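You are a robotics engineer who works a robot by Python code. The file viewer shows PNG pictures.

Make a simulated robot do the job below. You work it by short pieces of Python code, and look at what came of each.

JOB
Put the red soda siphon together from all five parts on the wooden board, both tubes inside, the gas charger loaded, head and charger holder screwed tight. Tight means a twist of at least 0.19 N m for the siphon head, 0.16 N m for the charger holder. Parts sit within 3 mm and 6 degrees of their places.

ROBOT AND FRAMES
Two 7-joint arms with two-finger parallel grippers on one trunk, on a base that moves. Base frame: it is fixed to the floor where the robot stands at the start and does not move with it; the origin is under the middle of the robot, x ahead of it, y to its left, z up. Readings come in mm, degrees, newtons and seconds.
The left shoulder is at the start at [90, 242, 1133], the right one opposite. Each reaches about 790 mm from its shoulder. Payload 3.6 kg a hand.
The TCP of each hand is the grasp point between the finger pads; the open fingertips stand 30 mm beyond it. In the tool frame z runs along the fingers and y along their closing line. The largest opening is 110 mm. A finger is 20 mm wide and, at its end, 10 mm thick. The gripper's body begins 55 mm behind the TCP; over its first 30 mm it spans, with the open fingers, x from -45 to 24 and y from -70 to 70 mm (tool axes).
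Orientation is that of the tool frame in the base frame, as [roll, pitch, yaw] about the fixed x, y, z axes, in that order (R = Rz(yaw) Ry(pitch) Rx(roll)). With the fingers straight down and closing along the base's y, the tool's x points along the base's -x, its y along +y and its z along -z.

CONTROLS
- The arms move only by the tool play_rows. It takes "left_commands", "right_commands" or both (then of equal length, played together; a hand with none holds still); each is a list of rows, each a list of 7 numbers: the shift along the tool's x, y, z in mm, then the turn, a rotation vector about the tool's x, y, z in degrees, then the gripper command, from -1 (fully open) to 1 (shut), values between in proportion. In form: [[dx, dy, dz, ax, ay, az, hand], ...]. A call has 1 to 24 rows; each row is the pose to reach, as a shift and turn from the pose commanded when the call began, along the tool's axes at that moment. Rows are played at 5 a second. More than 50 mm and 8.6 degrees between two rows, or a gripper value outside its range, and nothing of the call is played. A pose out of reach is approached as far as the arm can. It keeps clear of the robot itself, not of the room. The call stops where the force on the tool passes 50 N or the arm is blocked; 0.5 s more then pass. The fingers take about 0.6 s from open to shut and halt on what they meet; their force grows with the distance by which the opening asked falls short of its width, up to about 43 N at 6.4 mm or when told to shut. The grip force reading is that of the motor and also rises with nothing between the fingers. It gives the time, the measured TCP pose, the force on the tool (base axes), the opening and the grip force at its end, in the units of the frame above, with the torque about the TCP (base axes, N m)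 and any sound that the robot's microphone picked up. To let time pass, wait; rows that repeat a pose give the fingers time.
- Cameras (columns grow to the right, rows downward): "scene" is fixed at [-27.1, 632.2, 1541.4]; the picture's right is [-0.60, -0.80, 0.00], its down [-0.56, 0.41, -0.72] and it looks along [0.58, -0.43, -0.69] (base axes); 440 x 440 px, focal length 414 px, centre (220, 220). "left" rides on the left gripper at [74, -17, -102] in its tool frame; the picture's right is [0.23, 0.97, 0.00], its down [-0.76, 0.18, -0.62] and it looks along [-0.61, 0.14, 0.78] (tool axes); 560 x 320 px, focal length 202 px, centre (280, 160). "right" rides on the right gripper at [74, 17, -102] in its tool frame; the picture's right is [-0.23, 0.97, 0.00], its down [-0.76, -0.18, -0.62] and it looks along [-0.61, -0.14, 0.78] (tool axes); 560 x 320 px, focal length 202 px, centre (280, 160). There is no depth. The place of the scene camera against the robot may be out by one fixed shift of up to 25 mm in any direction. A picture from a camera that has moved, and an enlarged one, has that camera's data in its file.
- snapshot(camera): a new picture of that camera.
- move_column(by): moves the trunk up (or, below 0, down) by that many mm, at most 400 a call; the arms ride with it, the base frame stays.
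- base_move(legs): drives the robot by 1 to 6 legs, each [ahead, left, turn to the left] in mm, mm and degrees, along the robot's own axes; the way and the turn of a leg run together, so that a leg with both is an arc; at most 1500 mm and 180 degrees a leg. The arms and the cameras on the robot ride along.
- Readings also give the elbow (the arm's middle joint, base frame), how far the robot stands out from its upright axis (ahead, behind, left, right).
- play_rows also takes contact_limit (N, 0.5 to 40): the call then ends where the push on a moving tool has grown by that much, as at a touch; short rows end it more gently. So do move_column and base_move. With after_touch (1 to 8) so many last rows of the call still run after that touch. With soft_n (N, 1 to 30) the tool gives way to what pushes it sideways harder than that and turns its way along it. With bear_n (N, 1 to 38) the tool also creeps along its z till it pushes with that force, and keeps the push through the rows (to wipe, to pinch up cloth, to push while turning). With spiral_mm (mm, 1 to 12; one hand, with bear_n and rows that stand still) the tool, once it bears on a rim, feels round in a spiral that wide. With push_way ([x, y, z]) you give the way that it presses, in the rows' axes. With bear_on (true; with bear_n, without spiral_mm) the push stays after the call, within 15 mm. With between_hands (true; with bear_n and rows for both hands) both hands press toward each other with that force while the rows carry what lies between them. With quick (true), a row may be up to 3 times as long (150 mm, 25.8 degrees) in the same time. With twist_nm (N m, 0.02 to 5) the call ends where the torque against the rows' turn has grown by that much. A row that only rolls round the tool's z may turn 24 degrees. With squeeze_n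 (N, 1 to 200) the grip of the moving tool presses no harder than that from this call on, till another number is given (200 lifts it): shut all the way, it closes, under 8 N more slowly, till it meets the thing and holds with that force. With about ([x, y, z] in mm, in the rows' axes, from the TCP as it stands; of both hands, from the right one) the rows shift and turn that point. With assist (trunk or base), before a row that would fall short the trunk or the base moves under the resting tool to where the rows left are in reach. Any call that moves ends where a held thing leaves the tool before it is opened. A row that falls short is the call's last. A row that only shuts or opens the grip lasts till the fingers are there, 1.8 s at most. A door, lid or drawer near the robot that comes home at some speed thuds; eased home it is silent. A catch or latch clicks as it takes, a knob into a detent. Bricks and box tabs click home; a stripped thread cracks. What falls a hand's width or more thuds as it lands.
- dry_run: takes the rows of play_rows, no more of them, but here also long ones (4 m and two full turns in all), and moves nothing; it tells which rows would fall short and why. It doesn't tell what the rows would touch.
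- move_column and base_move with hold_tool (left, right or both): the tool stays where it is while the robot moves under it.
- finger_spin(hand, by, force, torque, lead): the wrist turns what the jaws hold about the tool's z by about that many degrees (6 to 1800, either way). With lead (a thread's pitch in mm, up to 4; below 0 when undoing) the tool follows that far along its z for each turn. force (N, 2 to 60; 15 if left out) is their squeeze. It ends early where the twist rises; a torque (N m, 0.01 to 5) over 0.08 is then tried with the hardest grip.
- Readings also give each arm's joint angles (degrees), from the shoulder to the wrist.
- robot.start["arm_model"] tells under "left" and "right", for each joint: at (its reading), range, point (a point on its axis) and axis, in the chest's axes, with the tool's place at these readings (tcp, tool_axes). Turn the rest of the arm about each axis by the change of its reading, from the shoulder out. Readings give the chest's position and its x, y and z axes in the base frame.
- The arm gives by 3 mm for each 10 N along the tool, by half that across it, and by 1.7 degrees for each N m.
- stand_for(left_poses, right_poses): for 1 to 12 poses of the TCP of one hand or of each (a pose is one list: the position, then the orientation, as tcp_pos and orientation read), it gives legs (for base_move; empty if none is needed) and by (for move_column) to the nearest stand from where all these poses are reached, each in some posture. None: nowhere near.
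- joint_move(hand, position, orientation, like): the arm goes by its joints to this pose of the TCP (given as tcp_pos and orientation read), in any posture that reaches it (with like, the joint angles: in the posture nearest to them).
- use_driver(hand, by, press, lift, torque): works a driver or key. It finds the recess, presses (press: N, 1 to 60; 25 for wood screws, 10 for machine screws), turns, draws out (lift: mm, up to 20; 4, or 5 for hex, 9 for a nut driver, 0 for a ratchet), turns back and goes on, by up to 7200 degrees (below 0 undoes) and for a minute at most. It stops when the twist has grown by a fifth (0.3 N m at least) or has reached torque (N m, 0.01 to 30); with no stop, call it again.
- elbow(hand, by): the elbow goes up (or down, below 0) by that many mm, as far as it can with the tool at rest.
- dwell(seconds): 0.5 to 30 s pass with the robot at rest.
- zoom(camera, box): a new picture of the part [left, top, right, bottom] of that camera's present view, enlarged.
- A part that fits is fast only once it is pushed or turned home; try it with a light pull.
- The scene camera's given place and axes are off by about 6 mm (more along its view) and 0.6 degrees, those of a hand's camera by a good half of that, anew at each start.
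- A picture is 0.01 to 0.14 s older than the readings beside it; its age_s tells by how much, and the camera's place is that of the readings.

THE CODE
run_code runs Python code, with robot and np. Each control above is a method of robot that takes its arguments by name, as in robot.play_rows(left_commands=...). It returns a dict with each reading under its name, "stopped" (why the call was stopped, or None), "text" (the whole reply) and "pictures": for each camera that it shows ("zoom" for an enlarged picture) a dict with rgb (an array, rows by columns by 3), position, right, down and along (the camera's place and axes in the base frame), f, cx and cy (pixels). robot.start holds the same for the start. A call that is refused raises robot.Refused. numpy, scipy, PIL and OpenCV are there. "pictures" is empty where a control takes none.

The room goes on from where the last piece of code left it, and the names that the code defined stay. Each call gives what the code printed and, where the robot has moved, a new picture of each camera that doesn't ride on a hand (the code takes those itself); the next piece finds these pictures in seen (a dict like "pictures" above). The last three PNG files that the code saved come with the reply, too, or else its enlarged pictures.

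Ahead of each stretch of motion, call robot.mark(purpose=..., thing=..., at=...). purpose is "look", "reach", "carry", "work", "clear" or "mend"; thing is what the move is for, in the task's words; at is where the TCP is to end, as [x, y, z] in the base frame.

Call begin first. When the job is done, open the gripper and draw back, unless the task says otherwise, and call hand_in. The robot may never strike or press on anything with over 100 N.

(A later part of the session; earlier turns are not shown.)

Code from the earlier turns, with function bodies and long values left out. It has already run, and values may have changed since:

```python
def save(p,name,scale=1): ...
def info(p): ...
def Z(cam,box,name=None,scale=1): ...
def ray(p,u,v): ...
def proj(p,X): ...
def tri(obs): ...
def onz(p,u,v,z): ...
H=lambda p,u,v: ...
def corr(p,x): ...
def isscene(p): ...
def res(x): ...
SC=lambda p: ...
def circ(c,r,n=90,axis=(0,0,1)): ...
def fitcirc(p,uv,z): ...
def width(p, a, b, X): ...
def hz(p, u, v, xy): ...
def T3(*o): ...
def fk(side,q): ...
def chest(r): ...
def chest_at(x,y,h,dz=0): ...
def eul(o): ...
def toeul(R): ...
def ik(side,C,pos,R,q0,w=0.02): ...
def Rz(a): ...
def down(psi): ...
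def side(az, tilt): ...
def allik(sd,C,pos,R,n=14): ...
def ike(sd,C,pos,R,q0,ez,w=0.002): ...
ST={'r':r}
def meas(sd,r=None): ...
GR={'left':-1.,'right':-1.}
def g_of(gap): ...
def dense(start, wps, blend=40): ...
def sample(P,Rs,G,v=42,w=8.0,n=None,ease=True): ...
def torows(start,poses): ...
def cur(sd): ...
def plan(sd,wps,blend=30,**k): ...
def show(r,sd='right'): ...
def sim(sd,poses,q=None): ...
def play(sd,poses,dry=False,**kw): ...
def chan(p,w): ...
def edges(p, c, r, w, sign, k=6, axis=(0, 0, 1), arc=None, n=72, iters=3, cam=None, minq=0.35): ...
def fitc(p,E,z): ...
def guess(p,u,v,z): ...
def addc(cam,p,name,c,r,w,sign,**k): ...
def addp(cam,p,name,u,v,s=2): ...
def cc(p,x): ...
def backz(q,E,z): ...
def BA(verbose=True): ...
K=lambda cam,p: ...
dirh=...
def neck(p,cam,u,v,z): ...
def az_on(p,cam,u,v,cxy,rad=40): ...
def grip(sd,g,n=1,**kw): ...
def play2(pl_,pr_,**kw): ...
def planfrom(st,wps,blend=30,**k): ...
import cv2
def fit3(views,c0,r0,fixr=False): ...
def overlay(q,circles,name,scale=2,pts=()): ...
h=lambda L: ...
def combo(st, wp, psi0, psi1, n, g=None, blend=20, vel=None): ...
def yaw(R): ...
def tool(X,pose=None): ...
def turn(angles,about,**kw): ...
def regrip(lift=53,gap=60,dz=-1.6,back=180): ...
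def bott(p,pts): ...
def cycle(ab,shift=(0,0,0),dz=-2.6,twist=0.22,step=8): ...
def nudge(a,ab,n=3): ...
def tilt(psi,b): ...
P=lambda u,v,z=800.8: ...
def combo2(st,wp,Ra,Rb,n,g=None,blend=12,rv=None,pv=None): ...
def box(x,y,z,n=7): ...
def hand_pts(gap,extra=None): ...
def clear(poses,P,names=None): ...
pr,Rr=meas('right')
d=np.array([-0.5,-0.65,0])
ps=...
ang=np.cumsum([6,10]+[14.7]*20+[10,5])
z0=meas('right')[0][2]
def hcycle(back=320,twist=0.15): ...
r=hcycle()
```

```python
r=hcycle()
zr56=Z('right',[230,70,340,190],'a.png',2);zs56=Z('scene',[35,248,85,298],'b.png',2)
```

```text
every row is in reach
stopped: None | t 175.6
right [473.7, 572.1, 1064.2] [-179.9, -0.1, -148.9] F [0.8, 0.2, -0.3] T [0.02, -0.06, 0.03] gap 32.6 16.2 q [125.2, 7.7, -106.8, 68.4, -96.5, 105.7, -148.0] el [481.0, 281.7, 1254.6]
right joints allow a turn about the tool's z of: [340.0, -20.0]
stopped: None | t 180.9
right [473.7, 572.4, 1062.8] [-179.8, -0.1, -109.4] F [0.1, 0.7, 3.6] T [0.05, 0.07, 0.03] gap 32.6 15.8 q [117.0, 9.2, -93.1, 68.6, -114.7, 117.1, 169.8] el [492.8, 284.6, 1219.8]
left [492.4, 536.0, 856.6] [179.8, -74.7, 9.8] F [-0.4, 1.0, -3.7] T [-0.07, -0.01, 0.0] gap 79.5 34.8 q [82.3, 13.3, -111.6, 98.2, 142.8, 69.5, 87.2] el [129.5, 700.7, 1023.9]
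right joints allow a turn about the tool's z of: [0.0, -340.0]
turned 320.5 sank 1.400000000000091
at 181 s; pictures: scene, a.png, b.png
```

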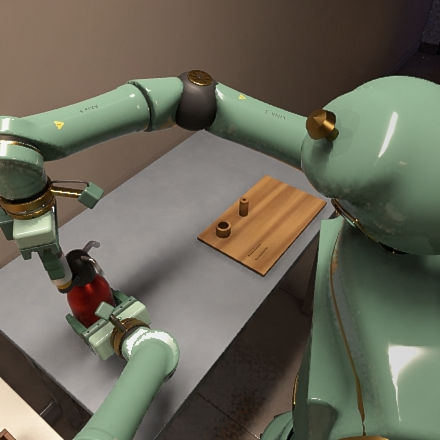

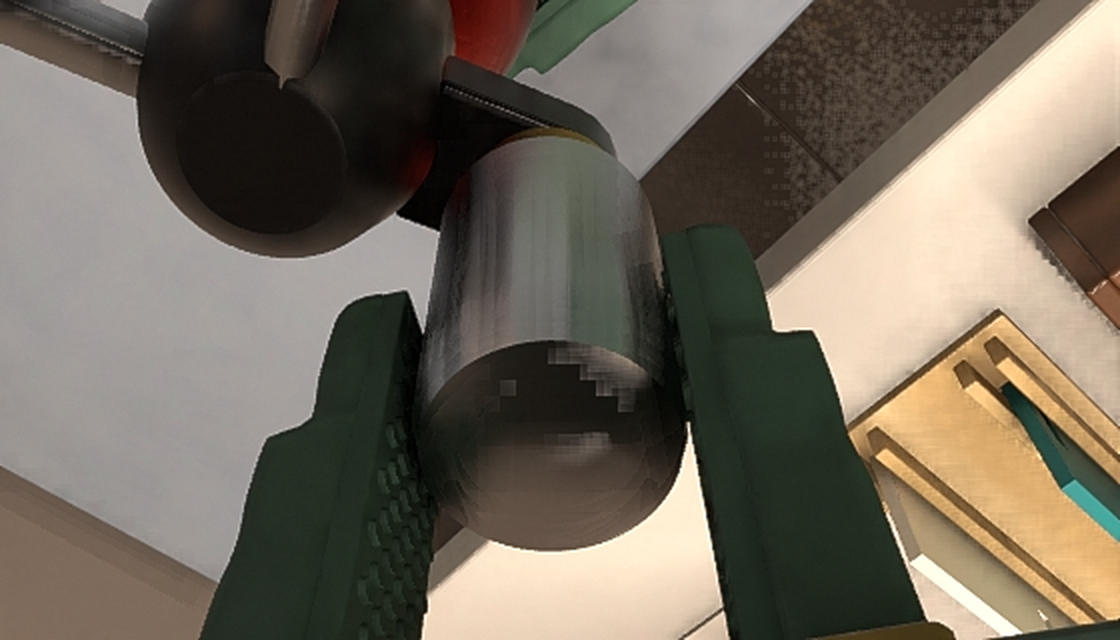

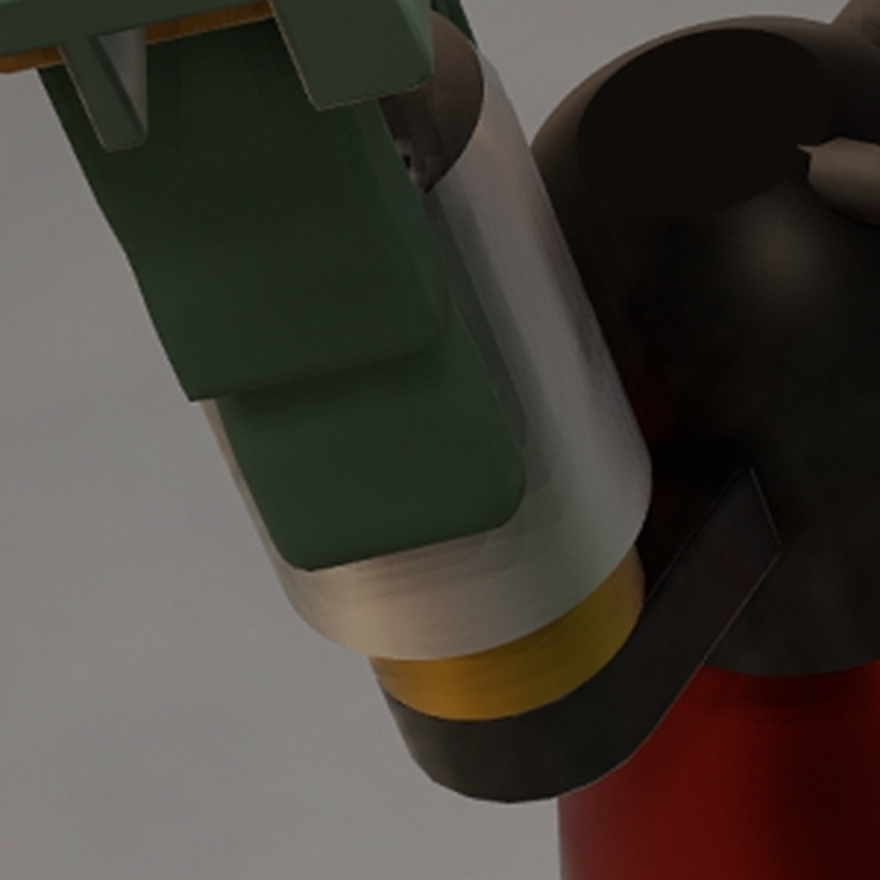

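```python
r=hcycle(back=250)
zr57=Z('right',[230,70,340,190],'a.png',2);zs57=Z('scene',[35,248,85,298],'b.png',2)
```

```text
every row is in reach
stopped: None | t 185.5
right [474.8, 572.8, 1062.1] [-180.0, 0.2, 141.1] F [0.9, 1.4, 2.3] T [0.07, 0.0, 0.04] gap 32.4 17.1 q [124.9, 7.7, -106.6, 68.4, -96.9, 105.6, -77.8] el [480.9, 283.0, 1253.4]
right joints allow a turn about the tool's z of: [250.0, -90.0]
stopped: stopped in row 12 (right hand): the torque grew by the amount asked; the commanded pose is now the measured one | t 188.3
right [475.3, 572.3, 1061.6] [-179.9, -0.1, 39.4] F [-0.2, -0.6, 0.1] T [0.03, 0.07, -0.2] gap 32.0 17.0 q [123.1, 8.4, -103.7, 68.7, -100.5, 107.7, 23.9] el [484.0, 280.6, 1247.6]
left [492.3, 536.1, 856.6] [-179.6, -74.5, 9.8] F [-0.4, -0.9, -2.5] T [0.0, 0.11, 0.21] gap 79.5 34.2 q [82.3, 13.1, -111.6, 98.2, 142.9, 70.3, 86.8] el [129.1, 696.2, 1026.3]
right joints allow a turn about the tool's z of: [150.0, -190.0]
stopped in row 12 (right hand): the torque grew by the amount asked; the commanded pose is now the measured one
turned 101.69999999999997 sank 0.5
at 188 s; pictures: scene, a.png, b.png
```

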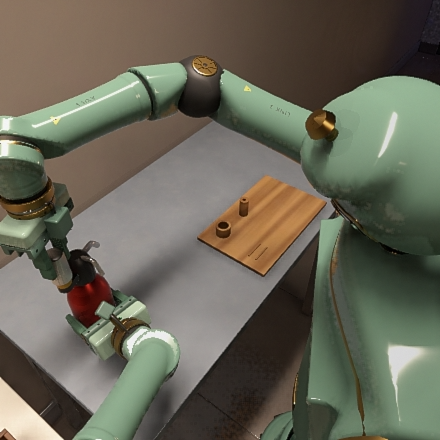

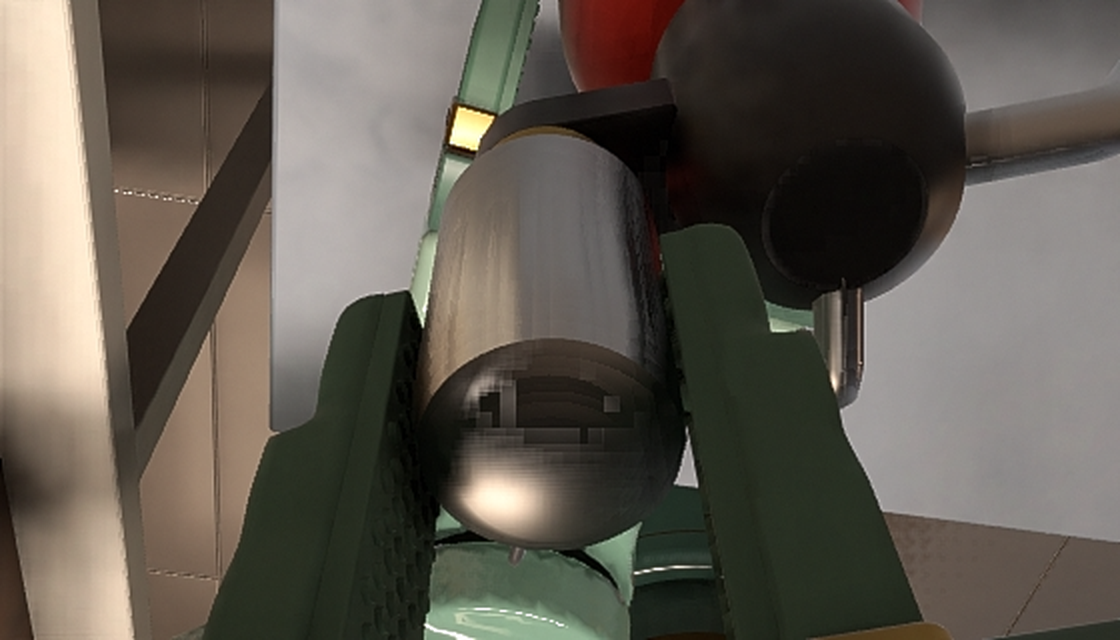

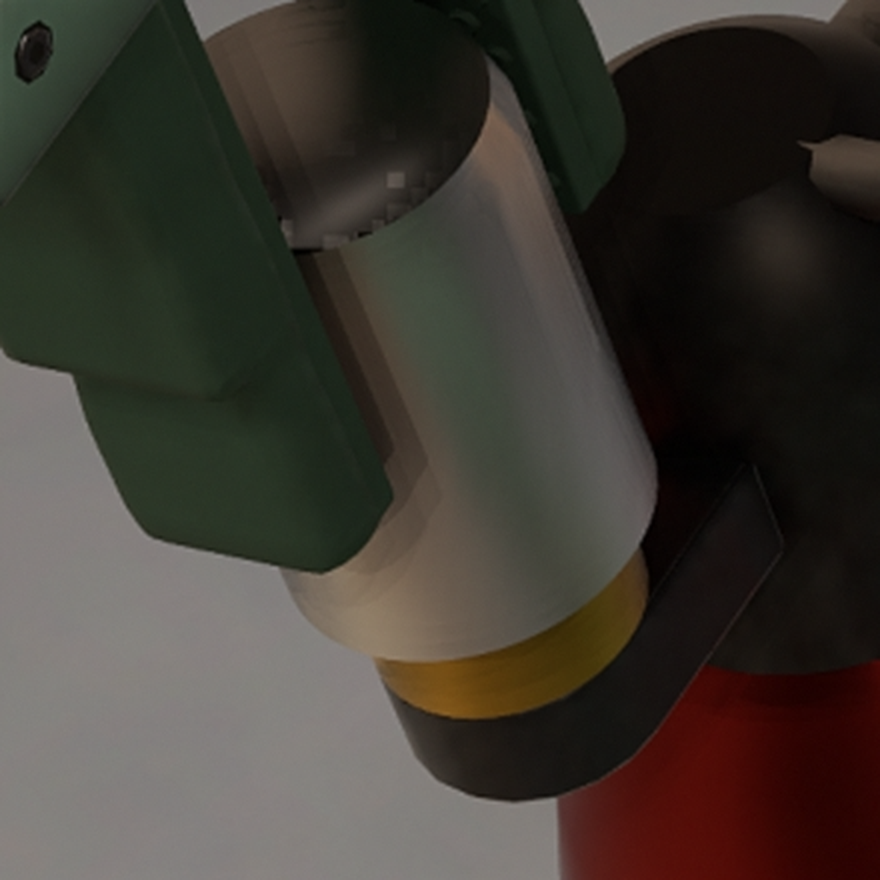

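```python
r=nudge(3.0,0.0)
if r['right_ft_torque'][2]<0.30: r=nudge(3.0,0.0)
```

```text
yaw -142.7 Tz right [0.0, -0.07, 0.22] left [-0.09, -0.05, -0.16] F [1.3, 0.5, 1.5] None []
yaw -145.8 Tz right [0.01, 0.03, 0.28] left [0.02, -0.03, -0.23] F [1.3, 0.0, -0.6] None []
at 190 s; pictures: scene
```

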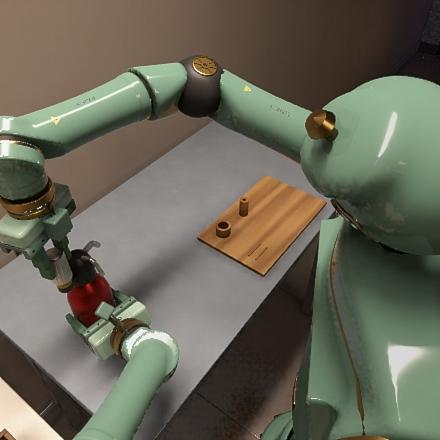

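```python
r=nudge(3.0,0.0)
print(r['right_finger_gap'],r['right_finger_force'])
zs58=Z('scene',[20,225,120,325],'a.png',2)
```

```text
yaw -148.5 Tz right [0.04, 0.04, 0.28] left [0.02, 0.0, -0.22] F [0.6, 0.3, -0.6] None []
32.0 17.0
at 192 s; pictures: scene, a.png
```

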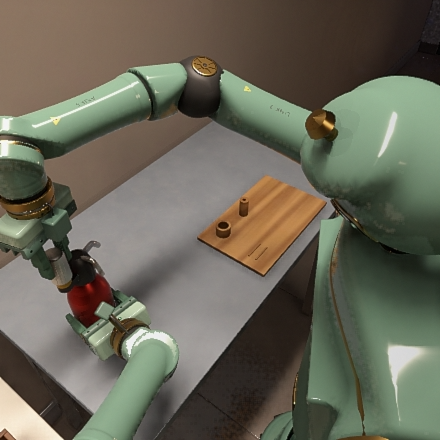

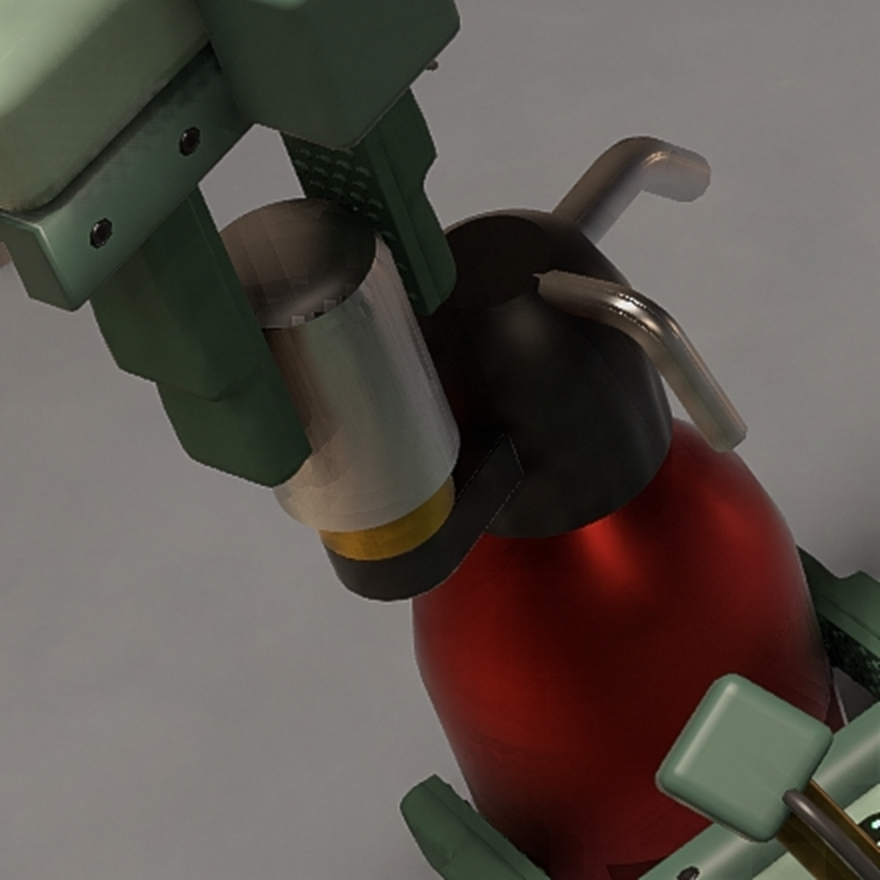

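```python
rows=[[0,0,0,0,0,a,1] for a in (0,0,0.7,1.4,2.0,2.0,2.0)]
r=robot.play_rows(right_commands=rows,squeeze_n=30);ST['r']=r;show(r,('right','left'));print(yaw(meas('right')[1]))
```

```text
stopped: None | t 193.0
right [474.2, 572.2, 1062.1] [180.0, -0.2, 29.5] F [1.3, 1.6, 3.4] T [0.01, -0.04, 0.27] gap 32.0 25.0 q [122.9, 8.4, -103.4, 68.8, -101.1, 107.9, 33.7] el [485.9, 279.7, 1244.2]
left [492.4, 535.8, 856.6] [-179.9, -74.7, 9.0] F [-0.2, -1.4, -3.1] T [0.0, -0.09, -0.29] gap 79.5 34.0 q [82.3, 13.5, -111.7, 98.2, 142.6, 69.0, 87.4] el [128.5, 698.2, 1024.9]
right joints allow a turn about the tool's z of: [140.0, -200.0]
-150.5
at 193 s; pictures: scene
```

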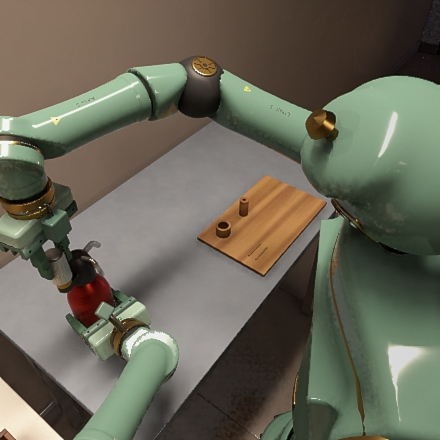

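```python
r=nudge(6.0,0.0,n=4)
```

```text
yaw -156.3 Tz right [0.0, -0.04, 0.47] left [0.03, 0.0, -0.41] F [0.2, 1.1, 0.3] None []
at 194 s; pictures: scene
```

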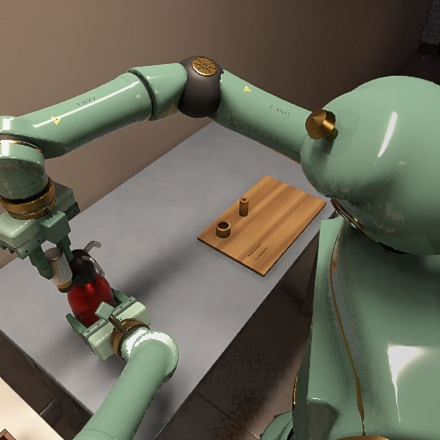

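```python
pr,Rr=meas('right');pl,Rl=meas('left')
robot.mark(purpose='clear',thing='charger holder',at=(pr+[10,-130,95]).tolist())
psr=[(pr,Rr,g_of(56)),(pr+[0,0,14],Rr,g_of(70)),(pr+[0,0,40],Rr,g_of(90)),(pr+[0,-8,68],Rr,-1),(pr+[3,-40,86],Rr,-1),(pr+[6,-80,93],Rr,-1),(pr+[9,-115,95],Rr,-1),(pr+[10,-130,95],Rr,-1)]
r=play('right',psr);show(r,'left')
zs59=Z('scene',[30,230,140,340],'a.png',2)
```

```text
stopped: None | t 196.6
right [483.2, 442.4, 1158.5] [-179.8, -0.2, 23.0] F [0.1, 0.3, 0.5] T [0.01, -0.03, 0.01] gap 109.8 0.2 q [137.9, 29.8, -101.7, 92.3, -98.2, 118.2, 38.2] el [510.7, 154.8, 1300.8]
right joints allow a turn about the tool's z of: [150.0, -210.0]
stopped: None | t 196.6
left [492.5, 536.0, 856.5] [179.9, -74.4, 9.7] F [-0.9, -0.2, -2.0] T [-0.02, 0.08, -0.02] gap 79.5 34.5 q [82.3, 13.3, -111.6, 98.2, 142.9, 69.6, 87.1] el [131.2, 696.6, 1027.3]
right joints allow a turn about the tool's z of: [150.0, -210.0]
at 197 s; pictures: scene, a.png
```

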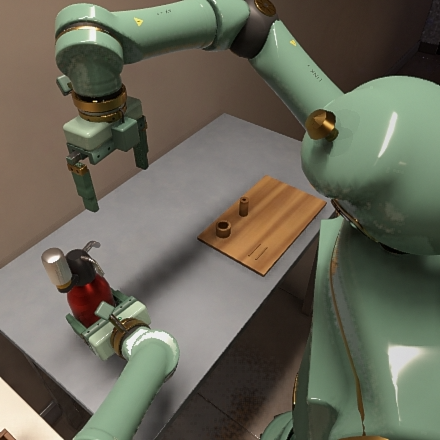

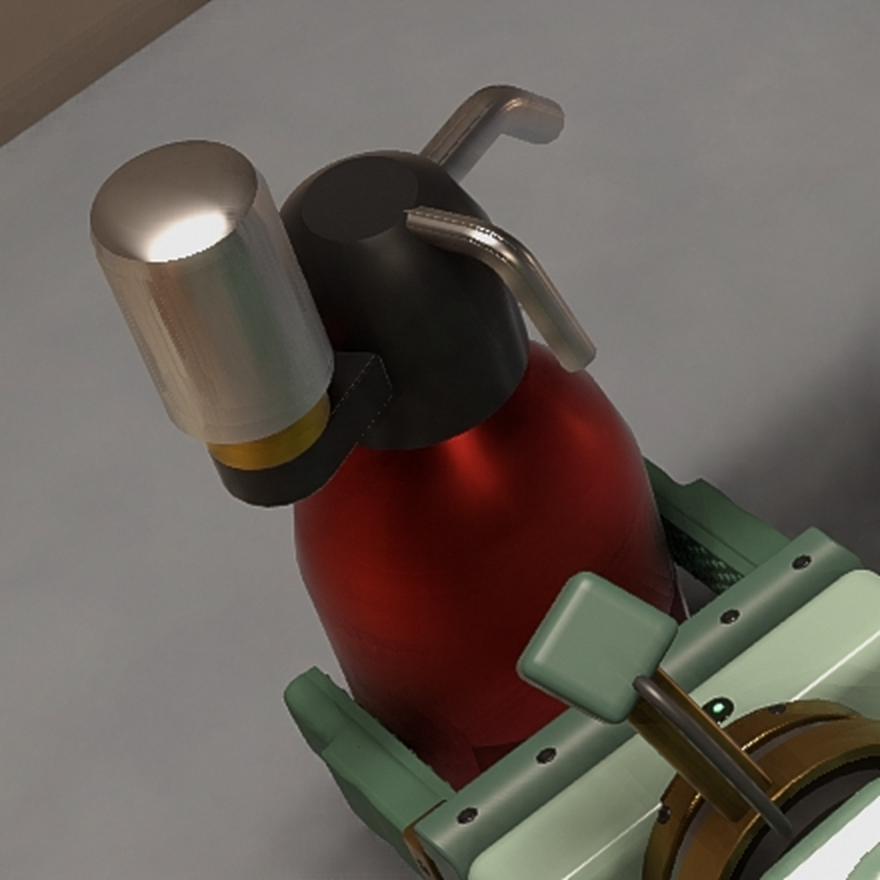

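```python
pl,Rl=meas('left');end=pl-115*dirh+[0,0,25]
robot.mark(purpose='clear',thing='red bottle',at=end.tolist())
r=grip('left',-1)
zs60=Z('scene',[30,230,140,340])
a=np.asarray(zs59['rgb'],float)[30:260,30:310];b=np.asarray(zs60['rgb'],float)[30:260,30:310]
sh=cv2.phaseCorrelate(a.mean(2),b.mean(2));print(sh)
if np.hypot(*sh[0])<8:
    ps=plan('left',[(pl-60*dirh+[0,0,6],Rl),(end,Rl)],blend=10,v=22);d=play('left',ps,dry=True)
    if 'every row' in d['text']: r=play('left',ps)
zs61=Z('scene',[25,230,155,360],'a.png',2)
l10=robot.snapshot(camera='left')['pictures']['left'];save(l10,'b.png',2)
r6=robot.snapshot(camera='right')['pictures']['right'];save(r6,'c.png',2)
```

```text
stopped: None | t 197.2
left [492.5, 535.4, 857.1] [179.8, -74.5, 9.8] F [0.5, -0.9, 0.0] T [-0.01, 0.03, 0.02] gap 109.6 0.2 q [82.4, 13.3, -111.6, 98.3, 143.0, 69.6, 87.1] el [131.8, 696.9, 1026.3]
left joints allow a turn about the tool's z of: [290.0, -170.0]
((-0.053033837912835224, 0.028818069158617732), 0.9950089056174036)
7 rows: every row is in reach
stopped: None | t 199.5
left [379.6, 514.5, 881.4] [179.9, -74.5, 9.6] F [-0.1, -0.5, 0.5] T [0.01, 0.03, 0.01] gap 109.6 0.1 q [81.7, 24.1, -116.0, 125.0, 130.5, 90.8, 75.5] el [81.2, 731.9, 1025.7]
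left joints allow a turn about the tool's z of: [280.0, -180.0]
at 200 s; pictures: scene, a.png, b.png, c.png
```

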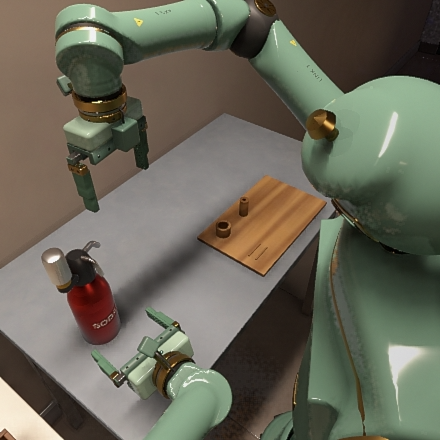

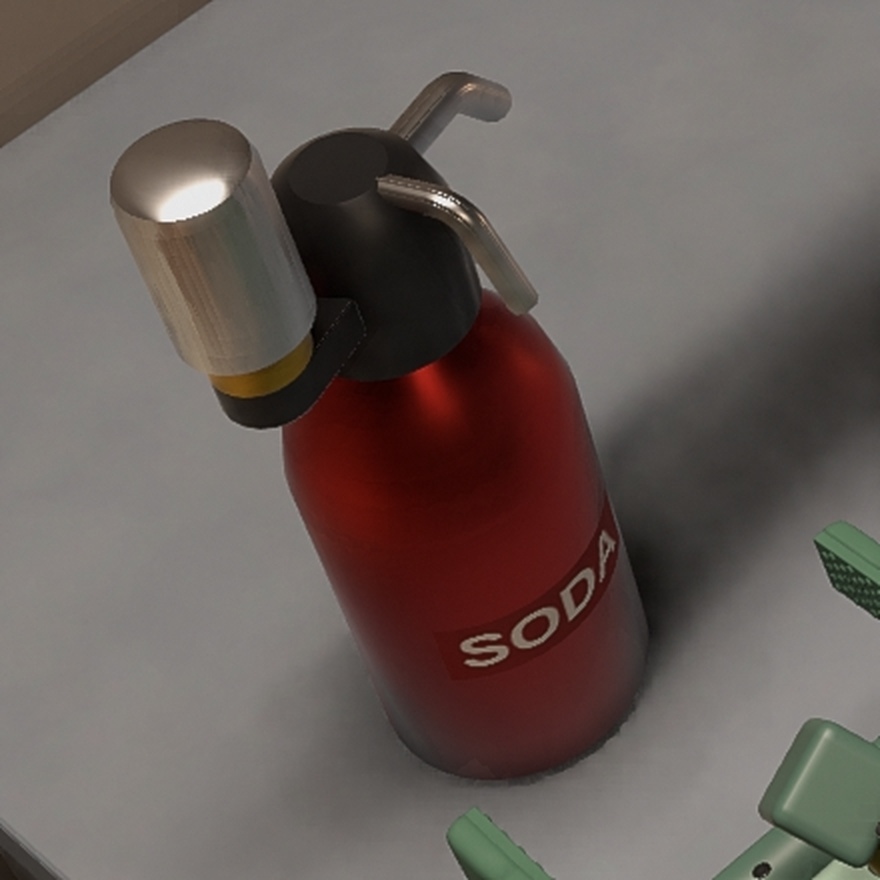

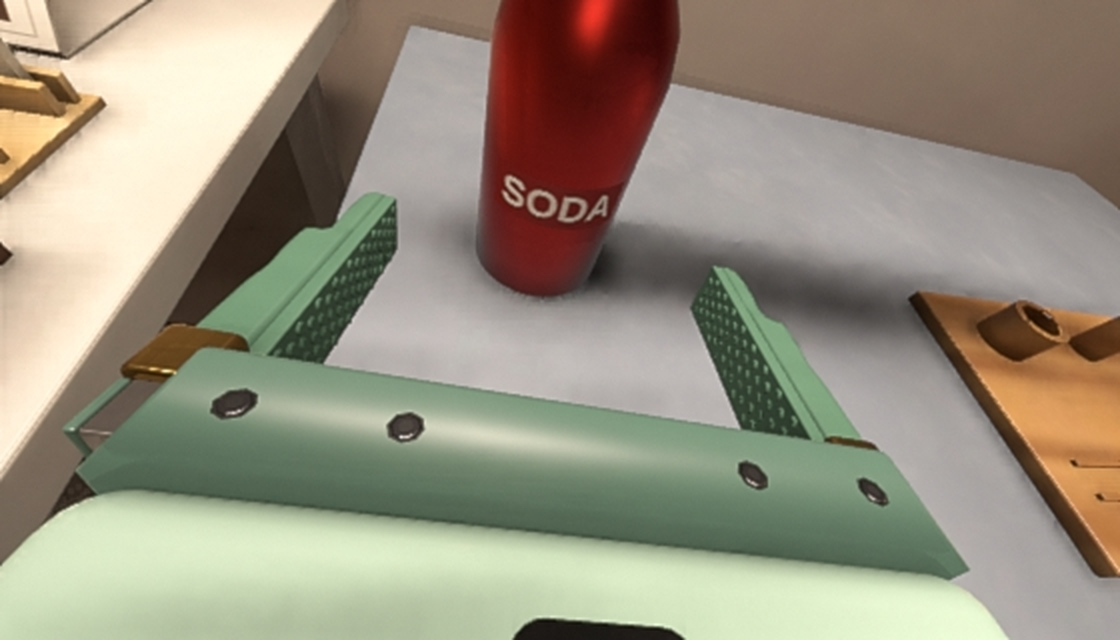

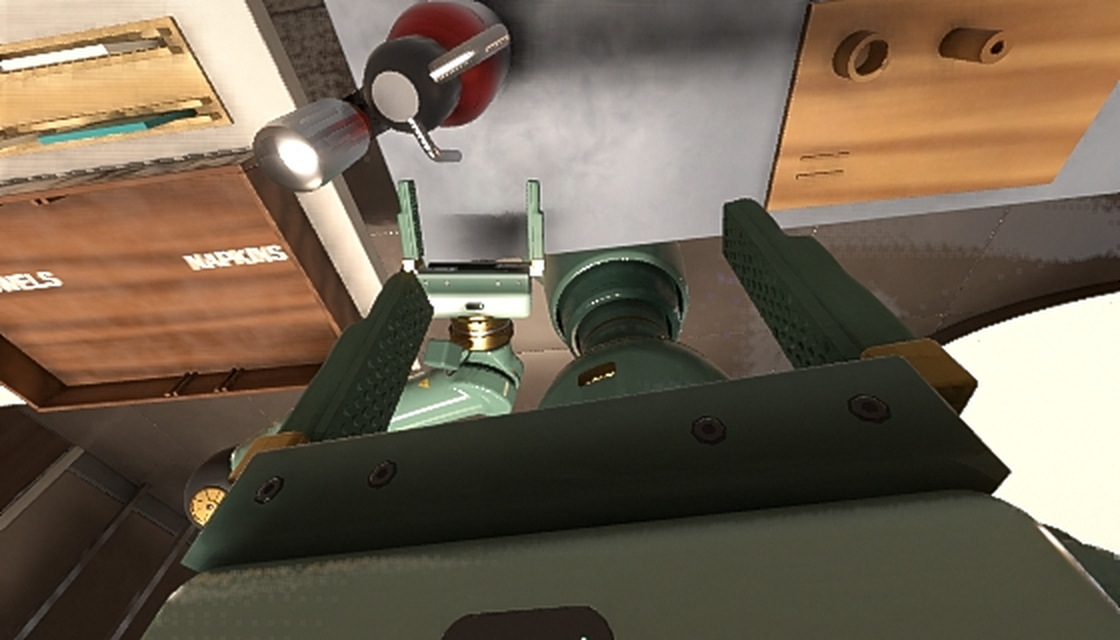

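Request:
hand_in()

```text
Handed in.
```

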